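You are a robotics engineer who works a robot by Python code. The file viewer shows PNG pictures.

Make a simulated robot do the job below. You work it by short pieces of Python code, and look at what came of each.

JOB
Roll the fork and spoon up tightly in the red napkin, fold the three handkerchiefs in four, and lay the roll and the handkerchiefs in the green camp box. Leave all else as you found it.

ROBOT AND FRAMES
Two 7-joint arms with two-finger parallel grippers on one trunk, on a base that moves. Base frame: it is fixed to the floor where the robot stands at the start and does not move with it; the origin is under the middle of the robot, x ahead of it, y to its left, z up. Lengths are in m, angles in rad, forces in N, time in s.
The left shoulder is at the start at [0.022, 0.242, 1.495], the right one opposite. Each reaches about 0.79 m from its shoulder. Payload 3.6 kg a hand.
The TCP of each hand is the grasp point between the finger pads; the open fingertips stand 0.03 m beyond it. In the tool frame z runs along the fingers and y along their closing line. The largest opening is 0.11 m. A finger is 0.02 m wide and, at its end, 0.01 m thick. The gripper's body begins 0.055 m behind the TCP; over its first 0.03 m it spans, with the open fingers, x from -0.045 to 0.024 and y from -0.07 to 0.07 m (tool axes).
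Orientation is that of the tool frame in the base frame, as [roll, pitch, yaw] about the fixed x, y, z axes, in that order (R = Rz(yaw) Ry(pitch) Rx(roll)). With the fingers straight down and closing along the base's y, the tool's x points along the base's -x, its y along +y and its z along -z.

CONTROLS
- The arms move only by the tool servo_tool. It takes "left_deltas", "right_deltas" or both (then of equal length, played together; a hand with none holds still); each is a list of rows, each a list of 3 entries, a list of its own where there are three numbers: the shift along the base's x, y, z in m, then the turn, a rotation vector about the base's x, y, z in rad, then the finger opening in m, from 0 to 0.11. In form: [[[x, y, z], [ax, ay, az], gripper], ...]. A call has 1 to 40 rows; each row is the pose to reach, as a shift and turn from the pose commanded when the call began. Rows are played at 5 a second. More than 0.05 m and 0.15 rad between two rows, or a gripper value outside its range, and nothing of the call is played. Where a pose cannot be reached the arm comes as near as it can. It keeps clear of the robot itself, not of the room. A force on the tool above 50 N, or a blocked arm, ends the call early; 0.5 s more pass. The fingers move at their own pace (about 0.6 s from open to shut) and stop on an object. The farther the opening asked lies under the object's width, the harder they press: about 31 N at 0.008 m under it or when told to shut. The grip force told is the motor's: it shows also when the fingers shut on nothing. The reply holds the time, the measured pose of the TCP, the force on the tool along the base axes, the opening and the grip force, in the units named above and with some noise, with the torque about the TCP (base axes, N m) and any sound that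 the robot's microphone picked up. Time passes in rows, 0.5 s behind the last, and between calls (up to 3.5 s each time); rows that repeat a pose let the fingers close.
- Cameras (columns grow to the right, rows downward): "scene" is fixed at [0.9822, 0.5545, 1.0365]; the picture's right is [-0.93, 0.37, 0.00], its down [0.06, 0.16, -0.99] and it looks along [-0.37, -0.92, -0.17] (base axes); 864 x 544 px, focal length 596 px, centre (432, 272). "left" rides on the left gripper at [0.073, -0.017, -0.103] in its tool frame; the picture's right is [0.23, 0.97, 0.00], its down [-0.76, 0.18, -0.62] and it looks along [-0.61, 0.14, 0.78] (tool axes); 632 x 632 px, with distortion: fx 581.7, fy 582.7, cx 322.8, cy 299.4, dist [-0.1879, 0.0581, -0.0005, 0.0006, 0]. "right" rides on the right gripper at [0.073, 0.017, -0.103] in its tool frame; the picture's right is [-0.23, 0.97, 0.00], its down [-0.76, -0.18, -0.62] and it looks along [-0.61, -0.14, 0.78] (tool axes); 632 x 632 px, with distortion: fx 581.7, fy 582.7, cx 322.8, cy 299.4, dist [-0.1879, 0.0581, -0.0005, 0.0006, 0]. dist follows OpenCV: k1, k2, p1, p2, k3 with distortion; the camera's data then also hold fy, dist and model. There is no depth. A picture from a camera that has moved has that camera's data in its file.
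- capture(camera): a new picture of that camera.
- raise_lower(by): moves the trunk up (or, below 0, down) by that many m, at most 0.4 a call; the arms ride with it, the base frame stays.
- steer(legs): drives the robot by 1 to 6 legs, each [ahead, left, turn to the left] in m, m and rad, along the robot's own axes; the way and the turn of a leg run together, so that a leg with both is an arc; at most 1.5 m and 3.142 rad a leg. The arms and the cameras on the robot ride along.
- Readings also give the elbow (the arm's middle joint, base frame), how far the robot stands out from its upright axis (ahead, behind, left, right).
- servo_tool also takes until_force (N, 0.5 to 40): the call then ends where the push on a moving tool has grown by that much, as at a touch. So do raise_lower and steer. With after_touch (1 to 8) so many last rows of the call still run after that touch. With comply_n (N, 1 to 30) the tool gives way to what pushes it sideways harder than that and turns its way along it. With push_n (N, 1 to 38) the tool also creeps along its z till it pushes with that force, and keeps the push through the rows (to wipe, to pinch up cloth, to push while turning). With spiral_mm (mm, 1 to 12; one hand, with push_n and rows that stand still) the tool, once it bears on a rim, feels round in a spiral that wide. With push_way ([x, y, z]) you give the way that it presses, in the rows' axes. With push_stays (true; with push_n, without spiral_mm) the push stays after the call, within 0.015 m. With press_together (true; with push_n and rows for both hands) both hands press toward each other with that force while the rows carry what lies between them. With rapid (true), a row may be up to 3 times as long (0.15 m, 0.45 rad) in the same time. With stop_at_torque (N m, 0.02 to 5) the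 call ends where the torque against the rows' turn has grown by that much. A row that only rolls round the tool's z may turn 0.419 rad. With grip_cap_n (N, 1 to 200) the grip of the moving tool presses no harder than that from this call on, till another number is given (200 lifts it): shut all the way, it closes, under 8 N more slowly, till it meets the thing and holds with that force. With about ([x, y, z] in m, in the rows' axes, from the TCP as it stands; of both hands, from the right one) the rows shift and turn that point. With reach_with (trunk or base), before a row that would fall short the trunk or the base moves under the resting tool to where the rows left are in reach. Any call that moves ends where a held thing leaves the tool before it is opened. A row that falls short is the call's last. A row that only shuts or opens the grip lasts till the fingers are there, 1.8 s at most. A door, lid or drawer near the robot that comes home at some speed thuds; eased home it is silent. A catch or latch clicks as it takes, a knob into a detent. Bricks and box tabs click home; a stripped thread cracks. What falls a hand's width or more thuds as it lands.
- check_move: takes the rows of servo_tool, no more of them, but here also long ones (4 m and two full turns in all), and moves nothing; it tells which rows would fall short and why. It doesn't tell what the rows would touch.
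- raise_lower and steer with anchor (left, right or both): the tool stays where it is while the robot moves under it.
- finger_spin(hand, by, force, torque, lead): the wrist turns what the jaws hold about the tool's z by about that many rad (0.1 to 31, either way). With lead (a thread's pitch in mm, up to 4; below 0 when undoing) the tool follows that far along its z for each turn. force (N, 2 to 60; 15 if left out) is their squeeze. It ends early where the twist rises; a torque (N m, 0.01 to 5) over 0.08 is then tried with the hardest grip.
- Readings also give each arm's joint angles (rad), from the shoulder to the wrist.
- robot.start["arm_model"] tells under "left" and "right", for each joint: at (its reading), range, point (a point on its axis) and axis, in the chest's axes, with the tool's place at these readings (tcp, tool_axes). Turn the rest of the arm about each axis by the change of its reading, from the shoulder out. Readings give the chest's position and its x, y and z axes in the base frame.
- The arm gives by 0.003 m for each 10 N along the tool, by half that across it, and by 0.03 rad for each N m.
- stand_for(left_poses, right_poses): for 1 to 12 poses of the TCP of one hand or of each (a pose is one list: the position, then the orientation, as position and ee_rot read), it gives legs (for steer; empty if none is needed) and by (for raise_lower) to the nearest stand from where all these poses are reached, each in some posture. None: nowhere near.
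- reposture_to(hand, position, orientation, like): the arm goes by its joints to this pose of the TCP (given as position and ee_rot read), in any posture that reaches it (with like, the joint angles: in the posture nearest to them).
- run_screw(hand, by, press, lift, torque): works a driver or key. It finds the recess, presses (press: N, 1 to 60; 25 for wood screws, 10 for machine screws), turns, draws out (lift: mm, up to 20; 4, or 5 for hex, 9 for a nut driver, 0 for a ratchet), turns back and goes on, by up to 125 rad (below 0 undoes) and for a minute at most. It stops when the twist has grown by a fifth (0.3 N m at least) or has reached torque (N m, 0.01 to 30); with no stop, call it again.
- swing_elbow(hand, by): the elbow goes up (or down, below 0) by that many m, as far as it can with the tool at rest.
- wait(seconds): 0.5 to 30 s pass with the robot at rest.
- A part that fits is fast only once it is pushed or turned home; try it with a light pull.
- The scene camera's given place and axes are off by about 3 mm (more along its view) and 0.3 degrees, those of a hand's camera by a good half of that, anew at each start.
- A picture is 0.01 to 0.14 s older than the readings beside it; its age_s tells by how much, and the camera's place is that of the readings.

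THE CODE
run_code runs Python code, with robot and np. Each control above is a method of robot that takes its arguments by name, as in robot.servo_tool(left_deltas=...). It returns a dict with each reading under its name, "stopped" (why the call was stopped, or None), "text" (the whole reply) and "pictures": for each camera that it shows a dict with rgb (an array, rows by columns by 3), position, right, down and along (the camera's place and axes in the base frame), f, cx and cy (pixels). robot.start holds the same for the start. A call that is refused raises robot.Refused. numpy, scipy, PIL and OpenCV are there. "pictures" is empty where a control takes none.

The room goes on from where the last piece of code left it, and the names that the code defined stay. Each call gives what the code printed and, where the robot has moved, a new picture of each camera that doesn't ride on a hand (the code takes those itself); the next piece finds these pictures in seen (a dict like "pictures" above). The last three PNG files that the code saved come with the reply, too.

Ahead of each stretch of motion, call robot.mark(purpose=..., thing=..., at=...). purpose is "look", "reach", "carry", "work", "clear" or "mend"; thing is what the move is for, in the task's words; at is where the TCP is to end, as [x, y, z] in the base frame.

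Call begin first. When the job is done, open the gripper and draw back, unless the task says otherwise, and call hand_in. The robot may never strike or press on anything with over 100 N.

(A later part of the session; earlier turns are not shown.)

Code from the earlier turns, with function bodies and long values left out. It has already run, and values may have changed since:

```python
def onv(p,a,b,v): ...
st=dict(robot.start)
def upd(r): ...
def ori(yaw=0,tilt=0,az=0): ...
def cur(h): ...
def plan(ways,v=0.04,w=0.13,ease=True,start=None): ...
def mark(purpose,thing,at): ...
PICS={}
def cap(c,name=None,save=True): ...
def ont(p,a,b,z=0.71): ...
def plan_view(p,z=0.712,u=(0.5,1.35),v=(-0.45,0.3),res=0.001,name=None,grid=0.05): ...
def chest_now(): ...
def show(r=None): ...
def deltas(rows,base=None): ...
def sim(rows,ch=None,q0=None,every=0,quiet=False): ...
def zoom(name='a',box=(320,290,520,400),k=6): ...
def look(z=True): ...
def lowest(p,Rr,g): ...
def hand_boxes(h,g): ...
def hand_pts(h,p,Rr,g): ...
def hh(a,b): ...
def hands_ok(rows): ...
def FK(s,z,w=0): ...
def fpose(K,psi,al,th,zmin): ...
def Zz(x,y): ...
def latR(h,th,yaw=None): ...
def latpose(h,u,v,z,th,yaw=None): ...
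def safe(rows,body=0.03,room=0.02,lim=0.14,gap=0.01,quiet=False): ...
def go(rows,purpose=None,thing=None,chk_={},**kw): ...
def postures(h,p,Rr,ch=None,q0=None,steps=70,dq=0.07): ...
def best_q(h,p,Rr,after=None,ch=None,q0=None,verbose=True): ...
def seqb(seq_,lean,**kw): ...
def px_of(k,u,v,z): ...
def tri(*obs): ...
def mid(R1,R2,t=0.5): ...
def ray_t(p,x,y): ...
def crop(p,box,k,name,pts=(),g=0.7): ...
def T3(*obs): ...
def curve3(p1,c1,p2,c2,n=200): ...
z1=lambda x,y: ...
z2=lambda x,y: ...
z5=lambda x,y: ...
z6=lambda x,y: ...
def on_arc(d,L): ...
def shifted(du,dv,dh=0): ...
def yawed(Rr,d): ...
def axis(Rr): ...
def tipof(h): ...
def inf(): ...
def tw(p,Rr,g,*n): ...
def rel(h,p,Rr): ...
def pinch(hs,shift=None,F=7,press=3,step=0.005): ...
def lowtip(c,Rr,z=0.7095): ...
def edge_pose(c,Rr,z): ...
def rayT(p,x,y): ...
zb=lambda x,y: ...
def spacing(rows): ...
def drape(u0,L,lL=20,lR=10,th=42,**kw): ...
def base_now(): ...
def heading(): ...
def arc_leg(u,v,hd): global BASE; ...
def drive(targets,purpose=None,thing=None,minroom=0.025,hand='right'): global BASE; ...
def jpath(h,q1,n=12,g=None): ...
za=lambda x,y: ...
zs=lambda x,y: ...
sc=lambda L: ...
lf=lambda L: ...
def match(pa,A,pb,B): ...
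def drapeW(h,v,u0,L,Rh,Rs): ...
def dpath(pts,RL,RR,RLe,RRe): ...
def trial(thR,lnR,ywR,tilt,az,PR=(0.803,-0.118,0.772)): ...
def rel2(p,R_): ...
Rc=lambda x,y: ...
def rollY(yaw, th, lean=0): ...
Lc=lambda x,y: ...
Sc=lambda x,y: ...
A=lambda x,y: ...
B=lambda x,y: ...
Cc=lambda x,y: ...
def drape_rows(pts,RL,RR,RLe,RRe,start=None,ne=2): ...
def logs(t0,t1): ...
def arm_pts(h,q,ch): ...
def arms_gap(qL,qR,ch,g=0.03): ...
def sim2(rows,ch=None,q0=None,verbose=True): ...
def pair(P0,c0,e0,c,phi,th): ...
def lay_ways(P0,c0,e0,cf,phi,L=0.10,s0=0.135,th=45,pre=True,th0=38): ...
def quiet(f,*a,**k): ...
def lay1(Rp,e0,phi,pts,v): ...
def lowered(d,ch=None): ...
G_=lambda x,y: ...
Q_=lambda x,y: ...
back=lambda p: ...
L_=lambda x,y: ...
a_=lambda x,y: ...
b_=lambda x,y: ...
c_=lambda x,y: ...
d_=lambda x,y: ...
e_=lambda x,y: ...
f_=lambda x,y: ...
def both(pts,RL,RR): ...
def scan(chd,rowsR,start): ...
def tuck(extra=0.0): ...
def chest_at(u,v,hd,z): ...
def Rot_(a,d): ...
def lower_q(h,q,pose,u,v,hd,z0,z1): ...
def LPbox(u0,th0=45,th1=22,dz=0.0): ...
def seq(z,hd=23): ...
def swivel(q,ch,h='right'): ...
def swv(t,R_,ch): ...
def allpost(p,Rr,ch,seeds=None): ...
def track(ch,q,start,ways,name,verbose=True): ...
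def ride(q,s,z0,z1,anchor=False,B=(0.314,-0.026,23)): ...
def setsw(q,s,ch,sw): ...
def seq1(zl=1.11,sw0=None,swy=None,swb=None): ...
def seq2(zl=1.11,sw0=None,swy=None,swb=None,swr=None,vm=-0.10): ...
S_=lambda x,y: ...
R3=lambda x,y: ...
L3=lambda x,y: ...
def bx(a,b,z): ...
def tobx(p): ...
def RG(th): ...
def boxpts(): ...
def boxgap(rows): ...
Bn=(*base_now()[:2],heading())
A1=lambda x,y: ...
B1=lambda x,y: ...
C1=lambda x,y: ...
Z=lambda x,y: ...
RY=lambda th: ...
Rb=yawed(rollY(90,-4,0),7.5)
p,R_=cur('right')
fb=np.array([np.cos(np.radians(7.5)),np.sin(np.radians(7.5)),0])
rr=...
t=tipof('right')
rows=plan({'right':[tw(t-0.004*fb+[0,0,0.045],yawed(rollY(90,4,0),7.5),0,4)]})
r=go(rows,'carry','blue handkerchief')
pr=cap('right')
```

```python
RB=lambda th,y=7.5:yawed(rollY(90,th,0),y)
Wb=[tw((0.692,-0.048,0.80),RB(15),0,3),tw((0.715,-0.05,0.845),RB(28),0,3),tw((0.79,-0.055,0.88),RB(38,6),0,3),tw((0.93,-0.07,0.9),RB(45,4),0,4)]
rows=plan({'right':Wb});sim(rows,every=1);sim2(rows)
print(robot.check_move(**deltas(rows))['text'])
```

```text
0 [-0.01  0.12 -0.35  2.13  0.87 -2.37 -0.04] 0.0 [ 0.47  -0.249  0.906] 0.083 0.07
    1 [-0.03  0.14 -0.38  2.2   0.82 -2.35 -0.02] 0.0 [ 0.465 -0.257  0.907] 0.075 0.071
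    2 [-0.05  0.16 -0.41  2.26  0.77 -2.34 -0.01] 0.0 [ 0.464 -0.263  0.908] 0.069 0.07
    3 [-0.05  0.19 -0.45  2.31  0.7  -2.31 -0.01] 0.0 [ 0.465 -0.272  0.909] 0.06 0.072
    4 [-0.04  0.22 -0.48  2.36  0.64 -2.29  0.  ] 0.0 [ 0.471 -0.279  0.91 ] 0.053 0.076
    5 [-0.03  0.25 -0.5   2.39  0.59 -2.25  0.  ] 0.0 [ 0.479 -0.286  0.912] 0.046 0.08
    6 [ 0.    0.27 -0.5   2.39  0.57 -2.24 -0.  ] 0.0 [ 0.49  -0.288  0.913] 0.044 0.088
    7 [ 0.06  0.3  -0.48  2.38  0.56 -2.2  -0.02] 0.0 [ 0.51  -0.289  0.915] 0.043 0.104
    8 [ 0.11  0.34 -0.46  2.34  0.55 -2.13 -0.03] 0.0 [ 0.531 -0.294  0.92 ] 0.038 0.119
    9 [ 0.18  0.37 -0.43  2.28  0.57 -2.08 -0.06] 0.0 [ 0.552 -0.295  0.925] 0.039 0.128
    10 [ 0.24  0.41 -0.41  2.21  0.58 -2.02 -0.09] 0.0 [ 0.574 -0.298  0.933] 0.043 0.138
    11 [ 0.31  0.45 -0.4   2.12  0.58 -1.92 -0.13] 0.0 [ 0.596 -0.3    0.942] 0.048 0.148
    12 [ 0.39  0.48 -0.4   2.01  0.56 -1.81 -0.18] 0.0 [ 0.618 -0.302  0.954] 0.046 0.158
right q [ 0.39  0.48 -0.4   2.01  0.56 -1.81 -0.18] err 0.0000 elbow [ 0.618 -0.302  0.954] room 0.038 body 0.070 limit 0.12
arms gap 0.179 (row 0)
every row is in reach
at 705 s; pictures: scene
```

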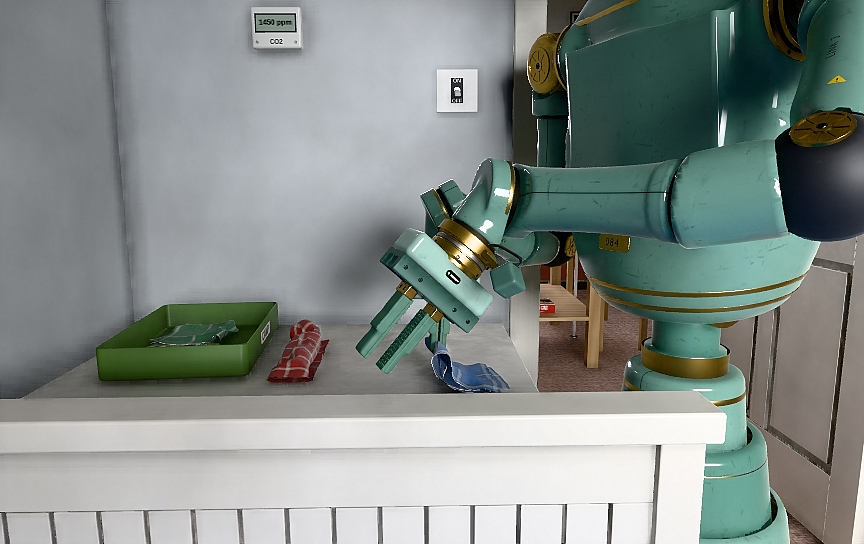

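```python
Wb=[tw((0.722,-0.043,0.802),RB(10),0,3),tw((0.775,-0.04,0.85),RB(22),0,3),tw((0.87,-0.04,0.892),RB(35,6),0,4),tw((1.0,-0.06,0.905),RB(44,4),0,4)]
rows=plan({'right':Wb});sim2(rows);boxgap(rows)
r=go(rows,'carry','blue handkerchief')
```

```text
arms gap 0.179 (row 0)
box gap 0.136 row 13 of 14
right q [ 0.58  0.45 -0.4   1.73  0.59 -1.69 -0.31] err 0.0000 elbow [ 0.66  -0.272  0.974] room 0.076 body 0.062 limit 0.31
hands gap 0.192 (row 1), lowest body z 0.849, room 0.235
  >> right joints allow a turn about the tool's z of: [2.269, -3.316]
l [0.7532 0.2664 0.8627] z [ 0.64  0.21 -0.74] x [-0.35  0.94 -0.03] w 0.0185 g 0.0 F [-0.2  0.2  0. ] elb [0.422 0.425 1.03 ] q [ 0.96  0.5  -1.38  1.81  0.66 -1.52  0.2 ]
r [ 0.9805 -0.0616  0.9267] z [ 0.69  0.04 -0.72] x [ 0.07 -1.    0.  ] w 0.0022 g 31.3 F [ 0.4  1.  -0.2] elb [ 0.659 -0.269  0.972] q [ 0.58  0.44 -0.38  1.73  0.58 -1.7  -0.32]
t 708.1 base [ 0.318 -0.023] 23.8 chest [ 0.355 -0.007  1.22 ] cx [ 0.907  0.403 -0.12 ]
at 708 s; pictures: scene
```

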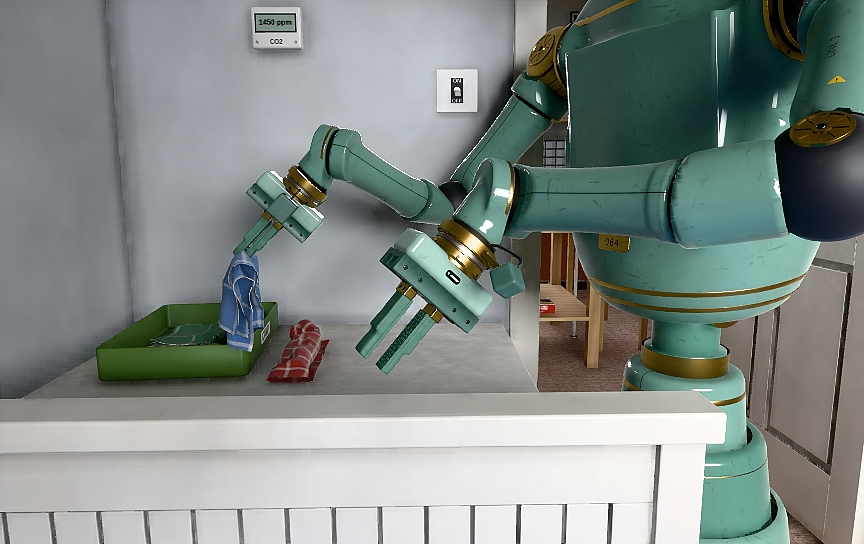

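```python
look(False);zoom('a',(150,210,330,380),5.5)
```

```text
Traceback (most recent call last):
  File "code473", line 1, in <module>
    look(False);zoom('a',(150,210,330,380),5.5)
                ~~~~^^^^^^^^^^^^^^^^^^^^^^^^^^^
  File "code36", line 6, in zoom
    Sx=cap('scene','sz',save=False);Image.fromarray(Sx['rgb']).crop(box).resize(((box[2]-box[0])*k,(box[3]-box[1])*k),Image.LANCZOS).save(name+'.png');return Sx
                                    ~~~~~~~~~~~~~~~~~~~~~~~~~~~~~~~~~~~~~~~~~~~^^^^^^^^^^^^^^^^^^^^^^^^^^^^^^^^^^^^^^^^^^^^^^^^^^^^^
TypeError: 'float' object cannot be interpreted as an integer
at 710 s; pictures: l.png, r.png
```

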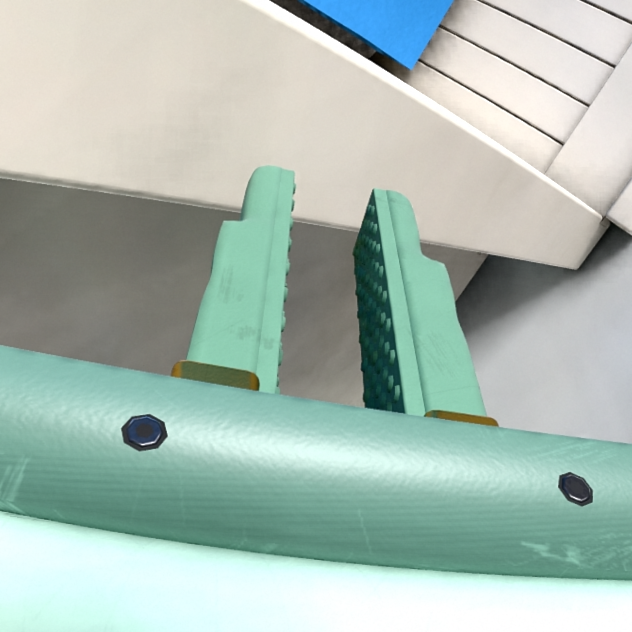

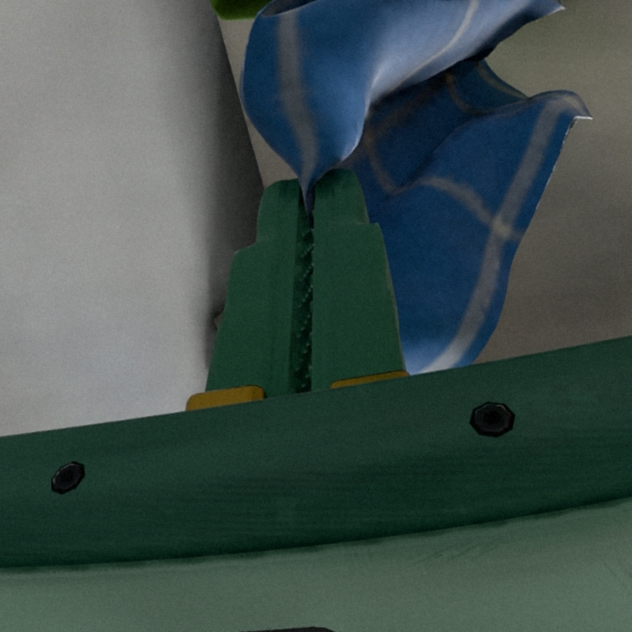

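```python
zoom('a',(190,230,300,365),8);PICS['bh_s']=PICS['sz'];PICS['bh_r']=PICS['r']
crop(PICS['r'],(200,0,632,380),2.4,'b',g=0.55)
```

```text
at 711 s; pictures: a.png, b.png
```

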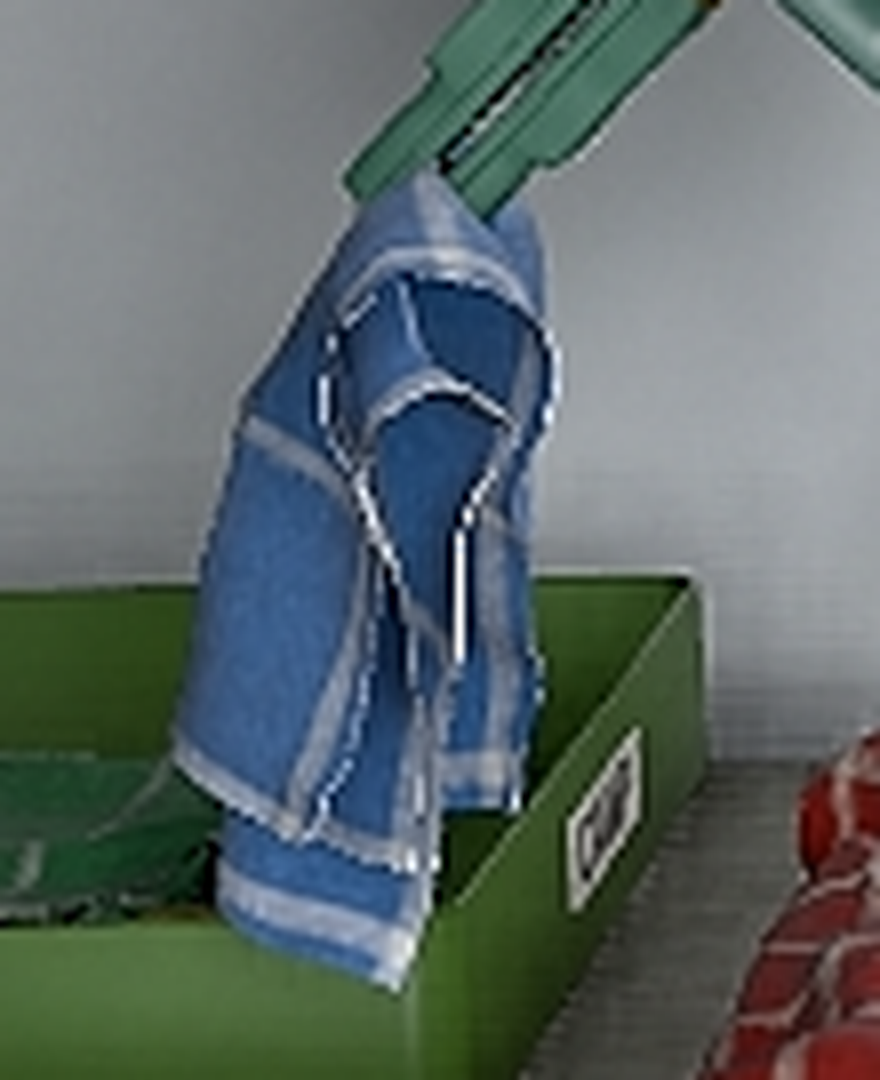

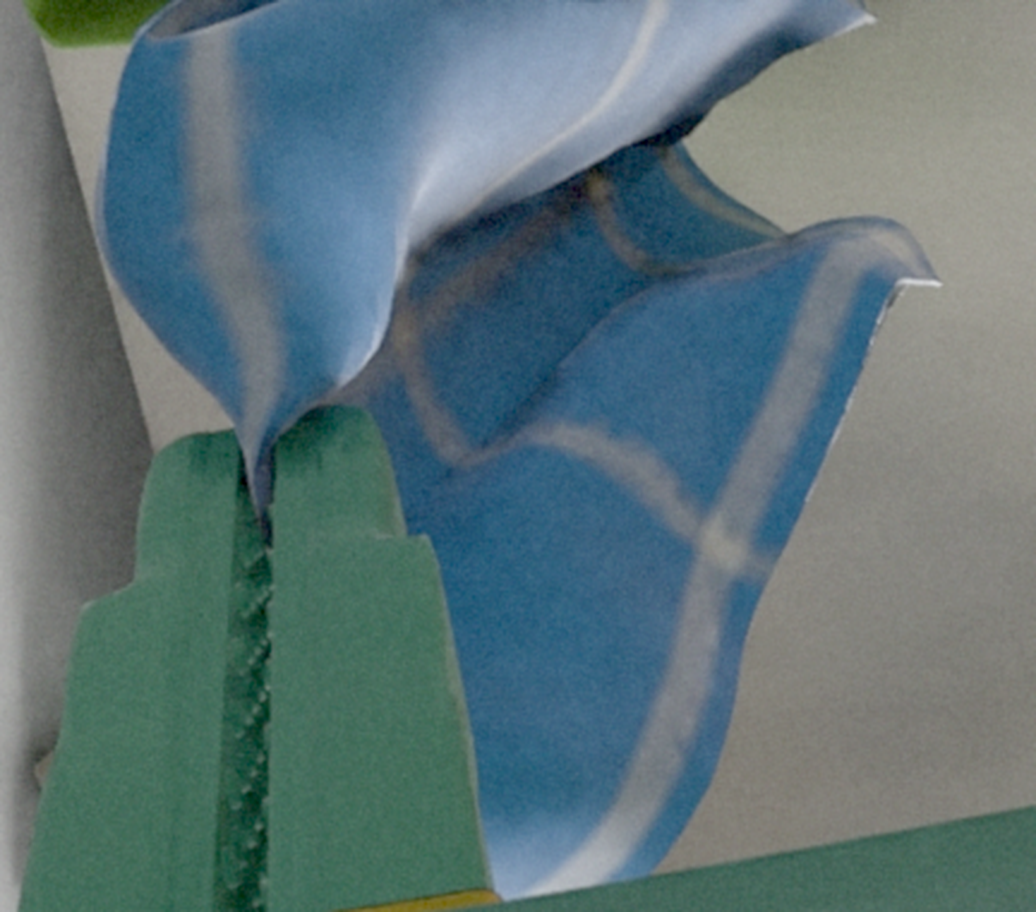

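```python
sz=PICS['bh_s'];pr=PICS['bh_r'];Z=lambda x,y:(sz,190+x/8,230+y/8);t=tipof('right');print(t)
print('L1',T3(Z(518,808),(pr,592,118))[0]-t)
for n,p,v in [('L2',(398,990),-0.005),('L3',(437,866),-0.005),('L4',(315,840),-0.005),('crest hem',(175,750),-0.055),('crest L2',(220,915),-0.055),('loop top',(440,265),0.0),('loop near',(557,370),0.0),('loop far',(322,390),0.0)]: print(n,(onv(*Z(*p),v)-t).round(3))
for z in (0.775,0.79): print('right corner',(ont(pr,564,8,z)-t).round(3))
LB=[(-0.04,0.03,0.90,45,4),(-0.03,0.0,0.868,45,3),(-0.022,0.0,0.85,45,2),(0.02,0.0,0.838,45,3),(0.062,0.0,0.808,46,3),(0.084,0.0,0.78,47,3),(0.09,0.0,0.768,47,2)]
W=[tw(bx(a,b,z),RY(th),0,n) for a,b,z,th,n in LB]
q0=np.array(st['right_joint angles']);s0=cur('right')
for zl in (1.11,1.09):
    q,s,c2=ride(q0,s0,1.22,zl,True,Bn)
    q,s=track(c2,q,s,W[:3],'in');q,s=track(c2,q,s,W[3:],'lay')
    q,s=track(c2,q,s,[(s[0]-0.04*axis(s[1])+[0,0,0.01],s[1],0.02),tw((1.08,-0.17,0.84),ori(110,28,0),0.08),tw((0.935,-0.165,0.80),rollY(90,18),0.09),tw((0.93,-0.165,0.715),rollY(90,18),0.09)],'rpick')
    q,s=track(c2,q,s,[tw((0.95,-0.17,0.81),rollY(90,18),0),tw((1.055,-0.22,0.81),yawed(rollY(90,14),4),0),tw((1.055,-0.22,0.72),yawed(rollY(90,14),4),0)],'rlay')
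```

```text
[ 1.00126896 -0.06035477  0.90511274]
L1 [-0.02176896  0.01935477 -0.11651274]
L2 [-0.006  0.055 -0.141]
L3 [-0.015  0.055 -0.116]
L4 [ 0.008  0.055 -0.111]
crest hem [ 0.05   0.005 -0.107]
crest L2 [ 0.044  0.005 -0.141]
loop top [-0.023  0.06  -0.002]
loop near [-0.043  0.06  -0.021]
loop far [-0.     0.06  -0.025]
right corner [-0.005 -0.016 -0.13 ]
right corner [-0.012 -0.02  -0.115]
  trunk    1.11 [ 0.76  0.33 -0.19  2.01  0.86 -2.26 -0.24] [ 0.704 -0.222  0.864] sw 22 0.0 0.079 0.16
  in       10 [ 0.66  0.67  0.01  1.61  0.86 -1.55 -0.78] [ 0.702 -0.329  0.895] sw 35 [0.0002, 0.016, 0.175, 0.55] hand 0.081
  lay      11 [ 1.07  0.53 -0.21  0.7   0.65 -0.86 -1.24] [ 0.771 -0.253  0.947] sw 30 [0.0, 0.026, 0.201, 0.66] hand 0.083
  rpick    13 [ 0.37  0.43  0.01  1.88  1.04 -2.14 -0.34] [ 0.621 -0.295  0.829] sw 27 [0.0001, 0.052, 0.155, 0.25] hand 0.087
  rlay     10 [ 0.78  0.51  0.01  1.22  1.02 -1.91 -0.8 ] [ 0.721 -0.277  0.89 ] sw 26 [0.0002, 0.056, 0.157, 0.17] hand 0.089
  trunk    1.09 [ 0.81  0.29 -0.15  2.05  0.92 -2.39 -0.21] [ 0.714 -0.205  0.846] sw 19 0.0 0.069 0.157
  in       10 [ 0.69  0.64  0.07  1.66  0.9  -1.65 -0.78] [ 0.71  -0.32   0.873] sw 31 [0.0, 0.025, 0.173, 0.51] hand 0.081
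  lay      11 [ 1.04  0.54 -0.14  0.85  0.65 -0.99 -1.18] [ 0.771 -0.259  0.917] sw 29 [0.0002, 0.033, 0.203, 0.81] hand 0.083
  rpick    13 [ 0.4   0.36  0.09  1.95  1.08 -2.29 -0.32] [ 0.623 -0.274  0.801] sw 21 [0.0002, 0.024, 0.145, 0.04] hand 0.087
  rlay     10 [ 0.79  0.49  0.09  1.3   1.04 -2.04 -0.76] [ 0.724 -0.27   0.865] sw 22 [0.0001, 0.028, 0.144, 0.0] hand 0.089
at 711 s; pictures: none, as the robot has not moved
```

```python
LB=[(-0.096,0.03,0.91,30,4),(-0.086,0.01,0.871,25,3),(-0.04,0.01,0.868,27,3),(0.02,0.01,0.853,33,3),(0.063,0.01,0.82,39,3),(0.087,0.01,0.786,43,3),(0.093,0.01,0.772,44,2)]
W=[tw(bx(a,b,z),RY(th),0,n) for a,b,z,th,n in LB]
for zl in (1.11,1.10):
    q,s,c2=ride(q0,s0,1.22,zl,True,Bn)
    boxgap(plan({'right':W},start={'right':s}))
    q,s=track(c2,q,s,W[:2],'in');q,s=track(c2,q,s,W[2:],'lay')
    q,s=track(c2,q,s,[(s[0]-0.04*axis(s[1])+[0,0,0.01],s[1],0.02),tw((1.08,-0.17,0.84),ori(110,28,0),0.08),tw((0.935,-0.165,0.80),rollY(90,20),0.09),tw((0.93,-0.165,0.715),rollY(90,18),0.09)],'rpick')
    q,s=track(c2,q,s,[tw((0.96,-0.17,0.80),rollY(90,18),0),tw((1.055,-0.22,0.80),yawed(rollY(90,14),4),0),tw((1.055,-0.22,0.72),yawed(rollY(90,14),4),0)],'rlay')
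```

```text
trunk    1.11 [ 0.76  0.33 -0.19  2.01  0.86 -2.26 -0.24] [ 0.704 -0.222  0.864] sw 22 0.0 0.079 0.16
box gap 0.024 row 21 of 22
  in       8 [ 0.8   0.51  0.16  1.67  1.26 -2.41 -0.48] [ 0.726 -0.278  0.895] sw 18 [0.0, 0.07, 0.167, 0.33] hand 0.092
  lay      14 [ 1.15  0.49 -0.18  0.62  0.63 -0.92 -1.26] [ 0.782 -0.237  0.961] sw 26 [0.0, 0.071, 0.194, 0.53] hand 0.091
  rpick    13 [ 0.37  0.37  0.06  1.88  1.01 -2.16 -0.38] [ 0.616 -0.28   0.823] sw 23 [0.0001, 0.046, 0.145, 0.2] hand 0.098
  rlay     10 [ 0.78  0.5   0.03  1.22  1.   -1.92 -0.81] [ 0.72  -0.274  0.888] sw 25 [0.0001, 0.05, 0.147, 0.23] hand 0.089
  trunk    1.1 [ 0.78  0.31 -0.17  2.03  0.89 -2.32 -0.22] [ 0.709 -0.214  0.855] sw 20 0.0 0.078 0.158
box gap 0.024 row 21 of 22
  in       8 [ 0.84  0.48  0.2   1.69  1.29 -2.5  -0.45] [ 0.732 -0.266  0.885] sw 15 [0.0, 0.081, 0.165, 0.22] hand 0.092
  lay      14 [ 1.13  0.5  -0.15  0.7   0.64 -0.99 -1.22] [ 0.781 -0.242  0.944] sw 26 [0.0, 0.081, 0.192, 0.45] hand 0.091
  rpick    13 [ 0.39  0.35  0.09  1.91  1.03 -2.23 -0.37] [ 0.618 -0.272  0.81 ] sw 21 [0.0001, 0.033, 0.138, 0.05] hand 0.098
  rlay     10 [ 0.78  0.49  0.06  1.26  1.02 -1.98 -0.78] [ 0.722 -0.272  0.876] sw 23 [0.0002, 0.038, 0.143, 0.1] hand 0.089
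at 711 s; pictures: none, as the robot has not moved
```

```python
mark('carry','blue handkerchief',W[-1][0])
r=upd(robot.raise_lower(by=-0.11,anchor='both'));print(r['stopped'])
if not r['stopped']:
    rows=plan({'right':W});boxgap(rows)
    r=go(rows,'carry','blue handkerchief')
    if r: print(r['stopped'])
look(False);zoom('a',(100,270,290,380),5)
```

```text
None
box gap 0.024 row 21 of 22
right q [ 1.15  0.49 -0.19  0.61  0.64 -0.92 -1.25] err 0.0000 elbow [ 0.782 -0.238  0.961] room 0.065 body 0.169 limit 0.34
hands gap 0.311 (row 0), lowest body z 0.782, room 0.090
  >> right joints allow a turn about the tool's z of: [5.061, -1.92]
l [0.7537 0.2662 0.8623] z [ 0.63  0.21 -0.74] x [-0.35  0.94 -0.03] w 0.0185 g 0.2 F [0.2 0.3 0.1] elb [0.463 0.45  0.937] q [ 1.12  0.52 -1.2   2.14  1.02 -2.    0.35]
r [ 1.2003 -0.2064  0.7922] z [ 0.69  0.05 -0.72] x [ 0.07 -1.   -0.  ] w 0.0022 g 30.7 F [0.4 0.8 0.1] elb [ 0.782 -0.239  0.963] q [ 1.16  0.5  -0.21  0.6   0.66 -0.91 -1.26]
t 717.8 base [ 0.318 -0.023] 23.8 chest [0.39  0.008 1.11 ] cx [ 0.89   0.396 -0.225]
None
at 718 s; pictures: scene, l.png, r.png, a.png
```

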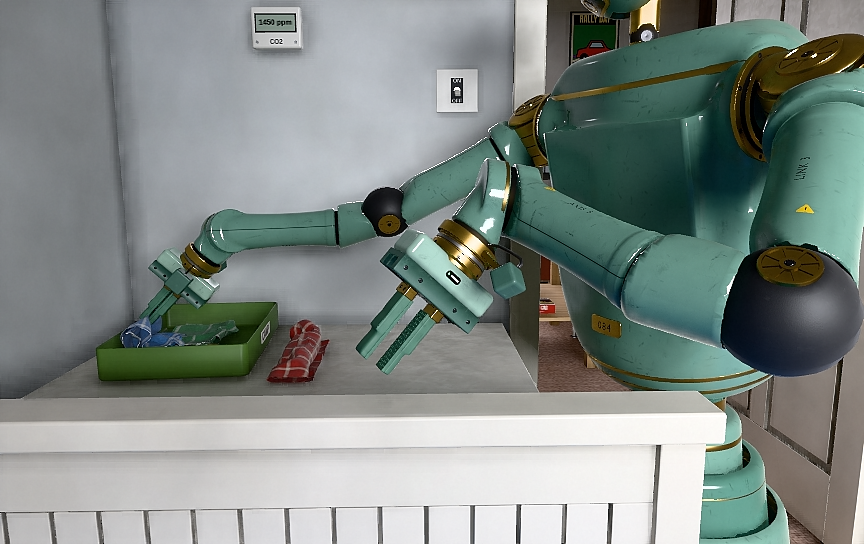

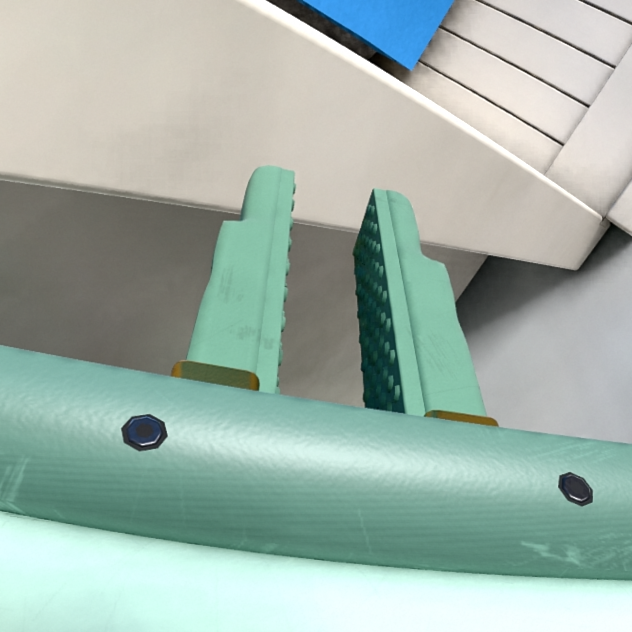

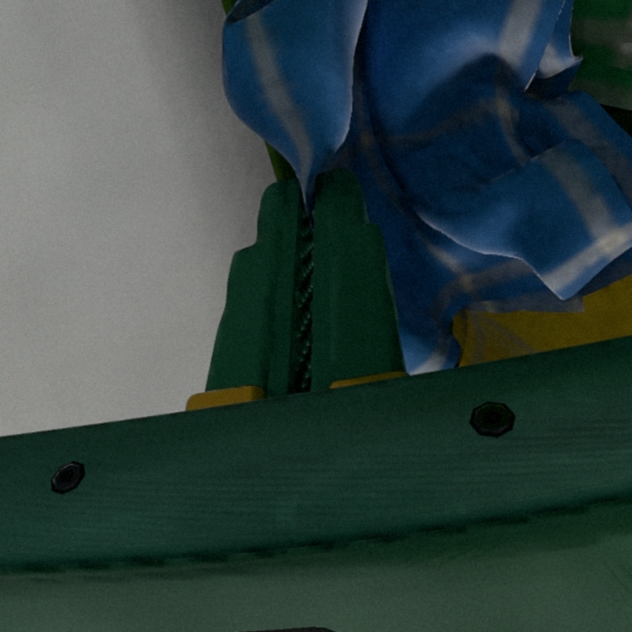

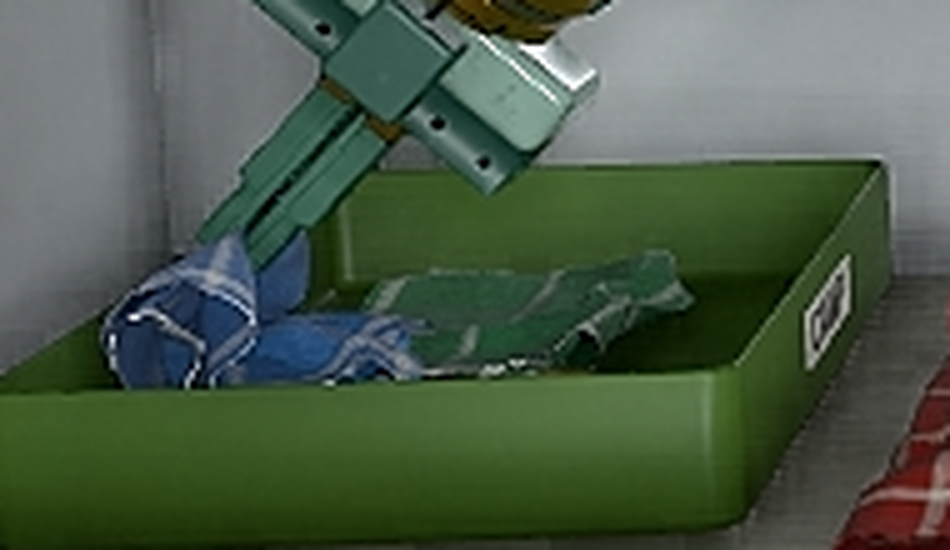

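```python
pr=PICS['r'];sz=PICS['sz'];PICS['bl_r']=pr;PICS['bl_s']=sz
crop(pr,(330,0,632,380),2.8,'a',g=0.5)
plan_view(pr,0.735,(1.08,1.28),(-0.3,-0.08),0.00025,'b')
crop(sz,(112,305,200,352),12,'c',g=0.7)
```

```text
at 718 s; pictures: a.png, b.png, c.png
```

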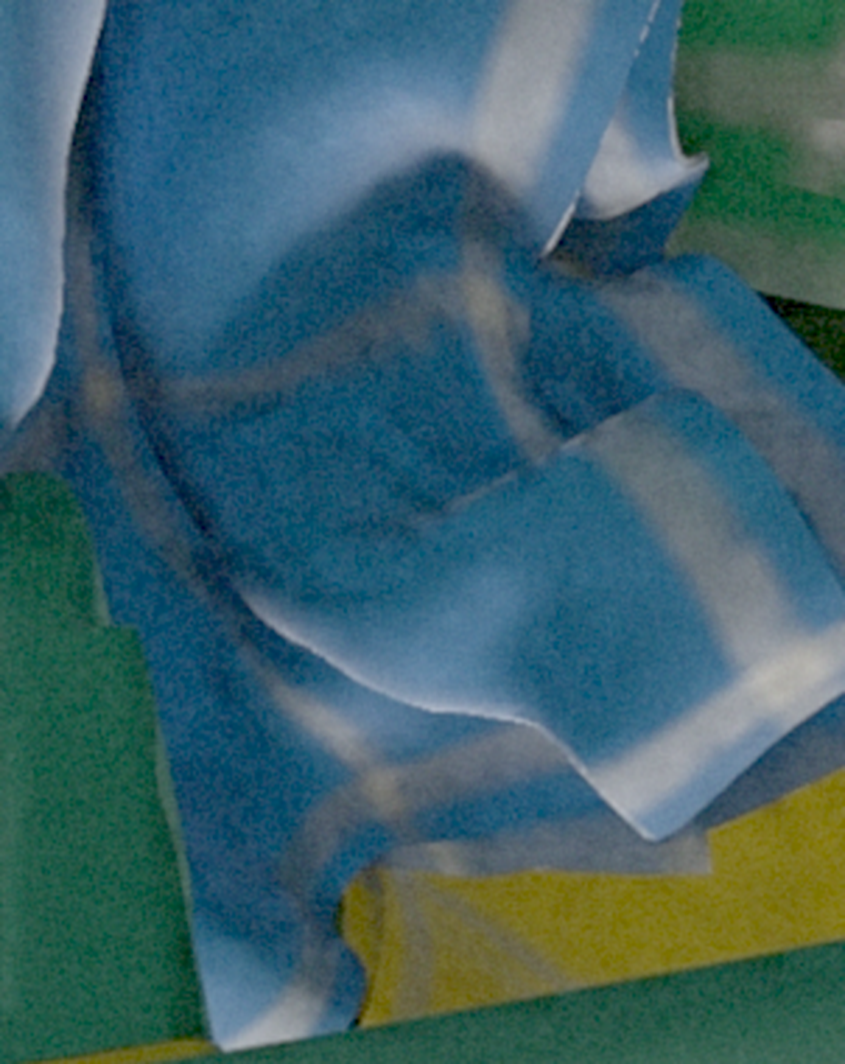

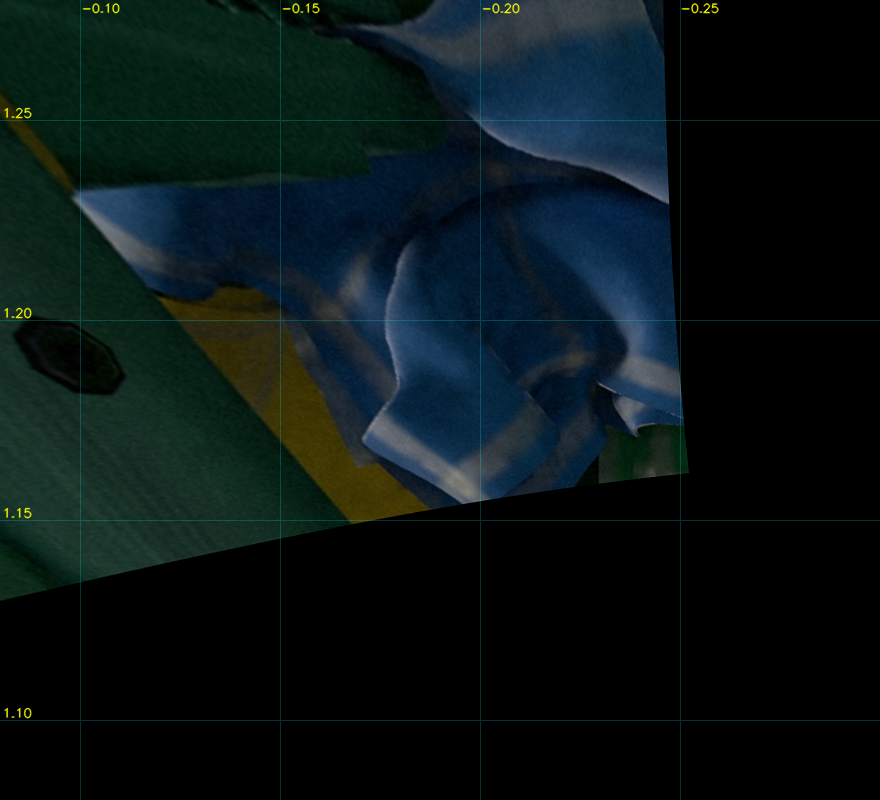

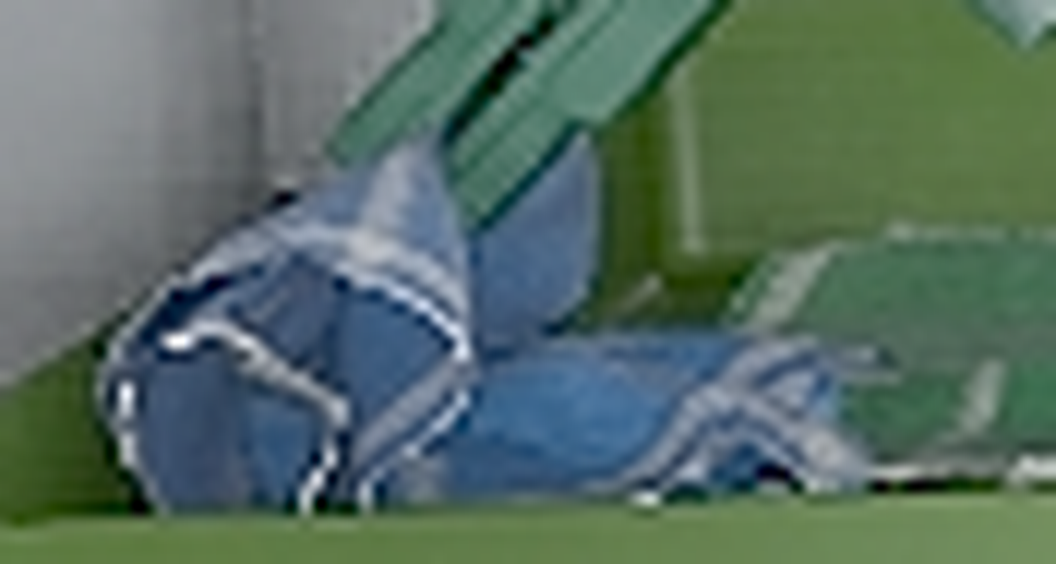

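```python
Wu=[tw(bx(0.075,0.012,0.83),RY(42),0,3),tw(bx(0.045,0.02,0.885),RY(38),0,3),tw(bx(-0.04,0.06,0.915),RY(32),0,3),tw((0.97,-0.10,0.912),RY(30),0,3)]
rows=plan({'right':Wu});boxgap(rows)
r=go(rows,'mend','blue handkerchief')
```

```text
box gap 0.042 row 0 of 13
right q [ 0.83  0.47 -0.15  2.03  1.65 -2.86  0.31] err 0.0002 elbow [ 0.728 -0.256  0.892] room 0.086 body 0.154 limit 0.00
NOT SAFE right (np.float64(0.0002), np.float64(0.086), np.float64(0.154), np.float64(0.0))
hands gap 0.315 (row 12), lowest body z 0.803, room 0.099
at 718 s; pictures: none, as the robot has not moved
```

```python
look(False);zoom('a',(130,220,340,385),5)
```

```text
at 718 s; pictures: l.png, r.png, a.png
```

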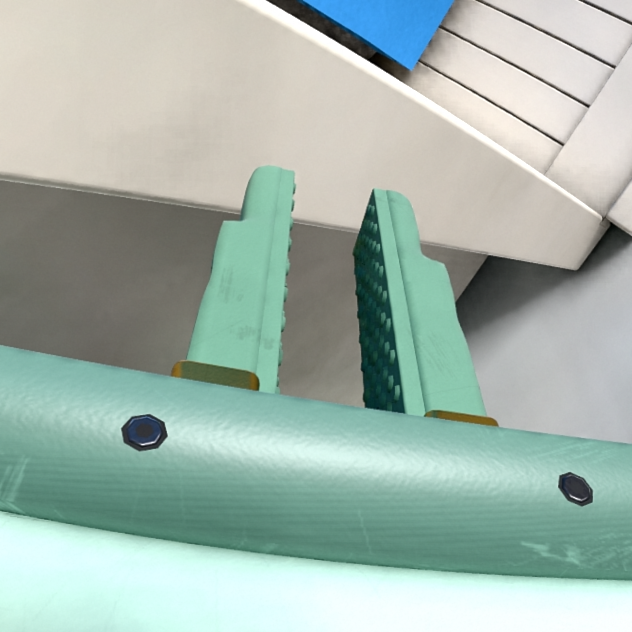

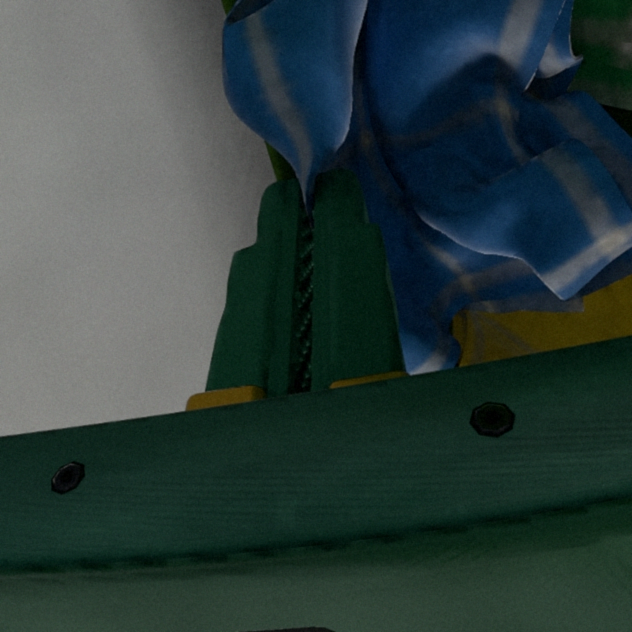

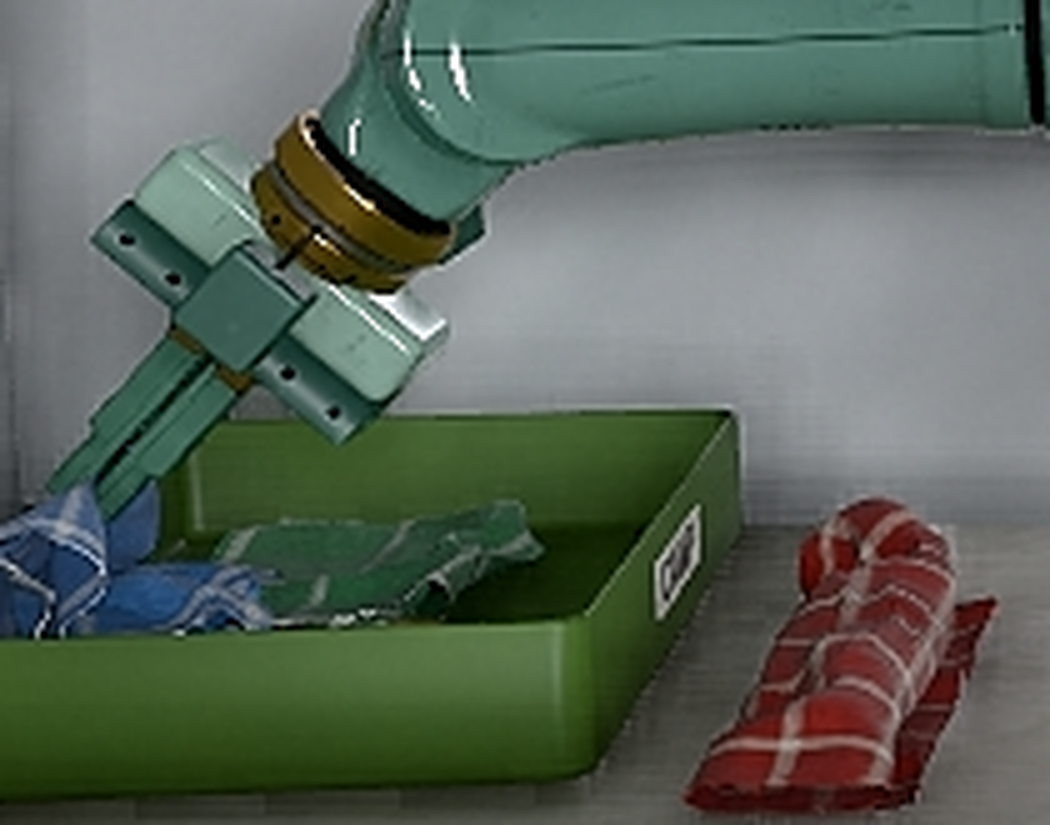

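```python
ch=chest_now();q0=np.array(st['right_joint angles']);s0=cur('right')
Wu=[tw(bx(0.075,0.012,0.83),RY(44),0,3),tw(bx(0.045,0.025,0.885),RY(45),0,3),tw(bx(-0.04,0.07,0.915),RY(45),0,3),tw((0.96,-0.125,0.912),RY(47),0,3)]
Wd=[tw((0.962,-0.13,0.88),RY(47),0,3),tw((1.005,-0.14,0.874),RY(45),0,3),tw((1.05,-0.155,0.868),RY(42),0,3),tw((1.09,-0.17,0.843),RY(40),0,3),tw((1.118,-0.185,0.808),RY(40),0,3),tw((1.13,-0.19,0.785),RY(40),0,2)]
q,s=track(ch,q0,s0,Wu,'up');q,s=track(ch,q,s,Wd,'arc')
q,s=track(ch,q,s,[tw(bx(0.09,0.01,0.772),RY(44),0,6)],'end')
```

```text
up       13 [ 0.55  0.38  0.01  2.28  0.94 -2.3  -0.3 ] [ 0.662 -0.262  0.841] sw 21 [0.0001, 0.064, 0.157, 0.23] hand 0.099
  arc      17 [ 0.77  0.56 -0.09  1.34  0.75 -1.42 -0.86] [ 0.72  -0.288  0.893] sw 32 [0.0001, 0.057, 0.158, 0.24] hand 0.115
  end      6 [ 1.13  0.51 -0.21  0.66  0.66 -0.94 -1.22] [ 0.779 -0.243  0.957] sw 29 [0.0001, 0.065, 0.195, 0.62] hand 0.102
at 718 s; pictures: none, as the robot has not moved
```

```python
import inspect
show()
print(Wu)
print(Wd)
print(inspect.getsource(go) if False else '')
cap('right'); 
zoom('scene',(0,0,864,544),1) if False else None
print([k for k in PICS.keys()])
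```

```text
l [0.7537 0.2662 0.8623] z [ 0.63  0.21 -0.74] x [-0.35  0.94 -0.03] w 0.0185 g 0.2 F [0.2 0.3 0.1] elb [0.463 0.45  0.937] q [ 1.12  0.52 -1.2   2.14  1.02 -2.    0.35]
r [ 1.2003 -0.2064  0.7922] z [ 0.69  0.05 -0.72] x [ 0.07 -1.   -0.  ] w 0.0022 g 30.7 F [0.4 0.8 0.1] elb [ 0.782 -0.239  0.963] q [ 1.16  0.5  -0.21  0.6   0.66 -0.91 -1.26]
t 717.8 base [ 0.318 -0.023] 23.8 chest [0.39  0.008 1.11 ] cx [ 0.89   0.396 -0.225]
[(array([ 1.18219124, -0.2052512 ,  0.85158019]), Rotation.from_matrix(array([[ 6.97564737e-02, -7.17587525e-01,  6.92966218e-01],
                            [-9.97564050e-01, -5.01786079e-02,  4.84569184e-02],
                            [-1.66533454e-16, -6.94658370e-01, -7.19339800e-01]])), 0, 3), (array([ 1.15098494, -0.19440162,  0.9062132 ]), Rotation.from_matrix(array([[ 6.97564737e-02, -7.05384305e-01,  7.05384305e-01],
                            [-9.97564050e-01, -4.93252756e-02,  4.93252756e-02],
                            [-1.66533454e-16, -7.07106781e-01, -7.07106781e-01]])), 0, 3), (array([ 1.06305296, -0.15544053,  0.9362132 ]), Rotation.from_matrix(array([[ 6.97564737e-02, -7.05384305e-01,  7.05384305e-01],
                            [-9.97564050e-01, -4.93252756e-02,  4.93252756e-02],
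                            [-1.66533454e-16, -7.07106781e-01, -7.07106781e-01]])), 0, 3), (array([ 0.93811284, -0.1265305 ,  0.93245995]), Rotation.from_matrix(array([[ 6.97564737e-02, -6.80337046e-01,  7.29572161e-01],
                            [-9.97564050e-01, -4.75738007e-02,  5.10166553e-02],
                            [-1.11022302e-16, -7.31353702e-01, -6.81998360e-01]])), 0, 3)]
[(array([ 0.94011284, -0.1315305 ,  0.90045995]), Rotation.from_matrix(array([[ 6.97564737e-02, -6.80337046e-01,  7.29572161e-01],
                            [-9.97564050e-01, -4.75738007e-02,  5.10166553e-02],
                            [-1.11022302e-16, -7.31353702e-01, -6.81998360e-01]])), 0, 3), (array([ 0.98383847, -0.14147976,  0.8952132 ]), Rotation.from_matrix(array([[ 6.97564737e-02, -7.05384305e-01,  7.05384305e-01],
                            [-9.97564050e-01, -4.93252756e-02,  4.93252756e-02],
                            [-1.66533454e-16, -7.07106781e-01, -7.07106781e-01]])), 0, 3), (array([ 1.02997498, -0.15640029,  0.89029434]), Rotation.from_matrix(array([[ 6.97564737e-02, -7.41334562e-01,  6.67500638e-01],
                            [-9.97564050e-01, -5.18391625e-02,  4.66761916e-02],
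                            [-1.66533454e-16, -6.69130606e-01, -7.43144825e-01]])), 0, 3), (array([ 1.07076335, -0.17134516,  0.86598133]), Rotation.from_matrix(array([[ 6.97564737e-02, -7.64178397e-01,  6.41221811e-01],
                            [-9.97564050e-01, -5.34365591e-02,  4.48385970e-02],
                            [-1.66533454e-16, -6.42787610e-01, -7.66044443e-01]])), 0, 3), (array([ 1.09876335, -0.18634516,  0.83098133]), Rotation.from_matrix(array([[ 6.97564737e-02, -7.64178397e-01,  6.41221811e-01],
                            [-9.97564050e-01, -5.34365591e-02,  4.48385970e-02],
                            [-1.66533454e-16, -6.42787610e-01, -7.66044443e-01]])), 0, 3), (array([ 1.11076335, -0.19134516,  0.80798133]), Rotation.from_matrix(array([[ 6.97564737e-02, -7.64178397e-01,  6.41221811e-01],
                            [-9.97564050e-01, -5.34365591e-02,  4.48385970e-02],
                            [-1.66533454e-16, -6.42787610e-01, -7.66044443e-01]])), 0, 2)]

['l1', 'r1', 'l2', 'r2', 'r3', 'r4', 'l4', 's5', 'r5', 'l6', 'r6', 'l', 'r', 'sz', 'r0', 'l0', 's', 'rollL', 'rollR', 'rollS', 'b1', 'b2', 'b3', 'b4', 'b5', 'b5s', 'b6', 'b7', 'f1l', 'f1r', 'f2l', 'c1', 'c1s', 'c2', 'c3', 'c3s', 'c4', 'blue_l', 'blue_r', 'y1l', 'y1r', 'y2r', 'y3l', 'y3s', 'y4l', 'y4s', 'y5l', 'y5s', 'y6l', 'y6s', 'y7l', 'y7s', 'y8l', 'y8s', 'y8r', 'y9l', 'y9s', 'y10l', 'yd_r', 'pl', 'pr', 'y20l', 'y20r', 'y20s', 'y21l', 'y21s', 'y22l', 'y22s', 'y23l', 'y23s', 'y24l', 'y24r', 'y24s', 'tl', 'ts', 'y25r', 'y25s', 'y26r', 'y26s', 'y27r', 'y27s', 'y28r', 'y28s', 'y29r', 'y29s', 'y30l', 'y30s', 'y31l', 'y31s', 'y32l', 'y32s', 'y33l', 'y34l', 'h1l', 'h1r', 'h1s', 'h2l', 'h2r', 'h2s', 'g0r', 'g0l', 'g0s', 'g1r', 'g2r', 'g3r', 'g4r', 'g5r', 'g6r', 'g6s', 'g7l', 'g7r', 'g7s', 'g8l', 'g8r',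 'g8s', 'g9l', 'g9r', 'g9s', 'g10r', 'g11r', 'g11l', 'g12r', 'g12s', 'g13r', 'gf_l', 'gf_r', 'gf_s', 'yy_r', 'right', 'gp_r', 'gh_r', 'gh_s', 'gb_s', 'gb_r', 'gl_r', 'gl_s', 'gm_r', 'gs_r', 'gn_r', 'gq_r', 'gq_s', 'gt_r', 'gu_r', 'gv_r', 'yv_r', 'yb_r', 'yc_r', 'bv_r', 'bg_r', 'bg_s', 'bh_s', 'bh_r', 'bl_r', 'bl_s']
at 718 s; pictures: right.png
```

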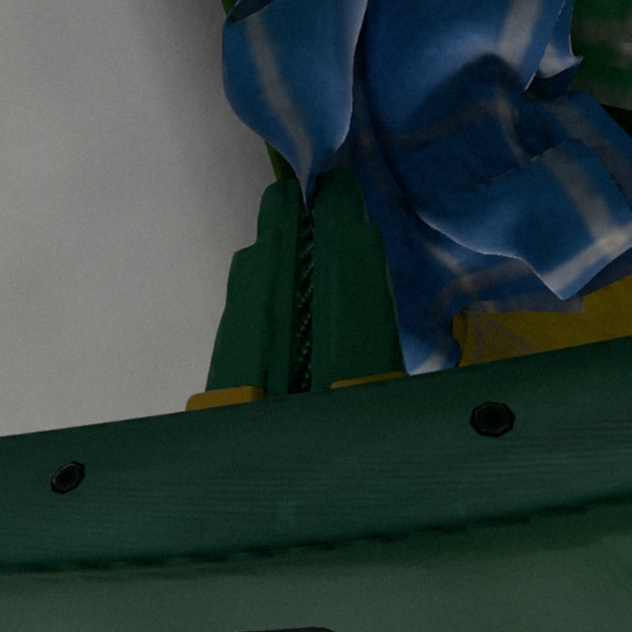

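```python
import inspect
zoom('scene_now',(0,0,864,544),1)
```

```text
at 718 s; pictures: scene_now.png
```

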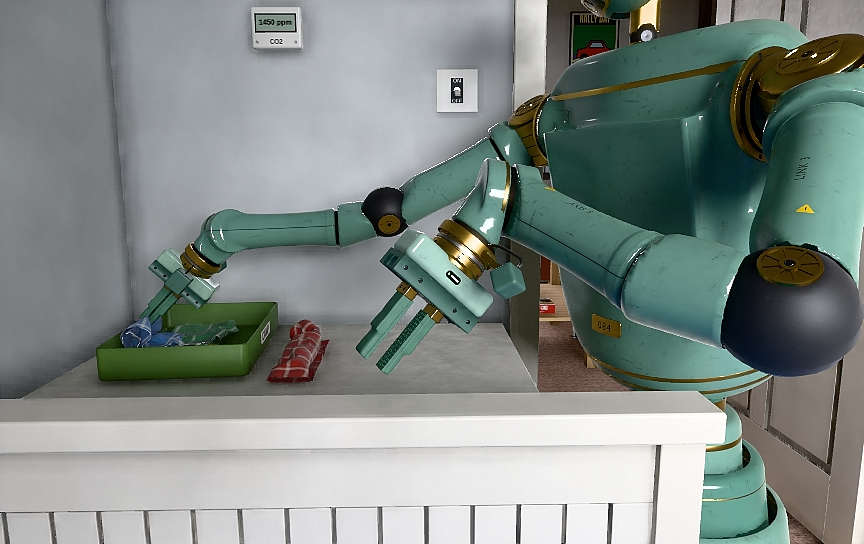

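```python
r=go(plan({'right':Wu}),'mend','blue handkerchief')
print(None if r is None else r['stopped'])
show()
```

```text
right q [ 0.55  0.38  0.01  2.28  0.94 -2.3  -0.3 ] err 0.0001 elbow [ 0.662 -0.262  0.841] room 0.064 body 0.157 limit 0.23
hands gap 0.311 (row 12), lowest body z 0.802, room 0.099
  >> right joints allow a turn about the tool's z of: [1.92, -3.316]
l [0.7537 0.2662 0.8624] z [ 0.63  0.21 -0.74] x [-0.35  0.94 -0.03] w 0.0185 g 0.1 F [0.2 0.1 0.1] elb [0.463 0.451 0.936] q [ 1.12  0.52 -1.2   2.14  1.02 -2.    0.35]
r [ 0.9387 -0.1265  0.9328] z [ 0.73  0.05 -0.68] x [ 0.07 -1.    0.  ] w 0.0022 g 30.8 F [ 0.6  1.  -0.2] elb [ 0.66  -0.253  0.838] q [ 0.56  0.35  0.03  2.28  0.93 -2.32 -0.32]
t 720.8 base [ 0.318 -0.023] 23.8 chest [0.39  0.009 1.11 ] cx [ 0.89   0.396 -0.226]
None
l [0.7537 0.2662 0.8624] z [ 0.63  0.21 -0.74] x [-0.35  0.94 -0.03] w 0.0185 g 0.1 F [0.2 0.1 0.1] elb [0.463 0.451 0.936] q [ 1.12  0.52 -1.2   2.14  1.02 -2.    0.35]
r [ 0.9387 -0.1265  0.9328] z [ 0.73  0.05 -0.68] x [ 0.07 -1.    0.  ] w 0.0022 g 30.8 F [ 0.6  1.  -0.2] elb [ 0.66  -0.253  0.838] q [ 0.56  0.35  0.03  2.28  0.93 -2.32 -0.32]
t 720.8 base [ 0.318 -0.023] 23.8 chest [0.39  0.009 1.11 ] cx [ 0.89   0.396 -0.226]
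at 721 s; pictures: scene
```

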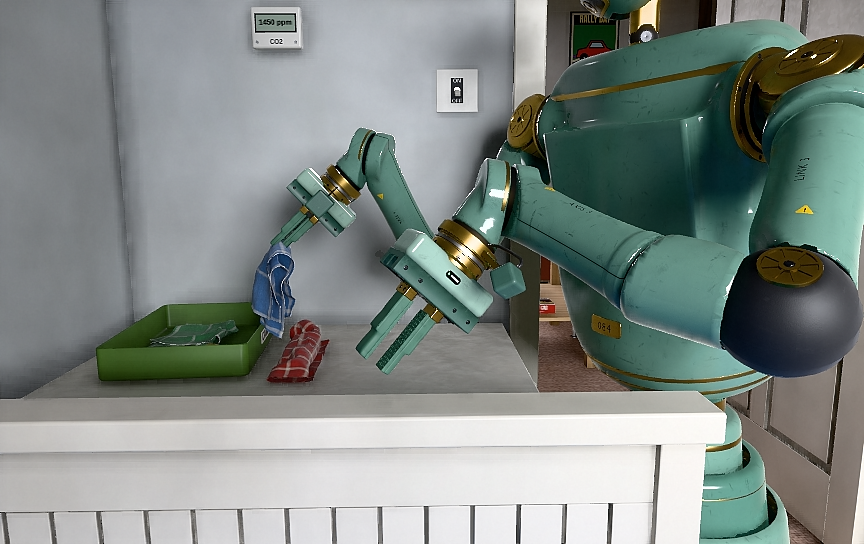

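```python
look(False)
zoom('z1',(200,210,360,390),5)
PICS['b10s']=PICS['sz']; PICS['b10r']=PICS['r']; PICS['b10l']=PICS['l']
```

```text
at 724 s; pictures: l.png, r.png, z1.png
```

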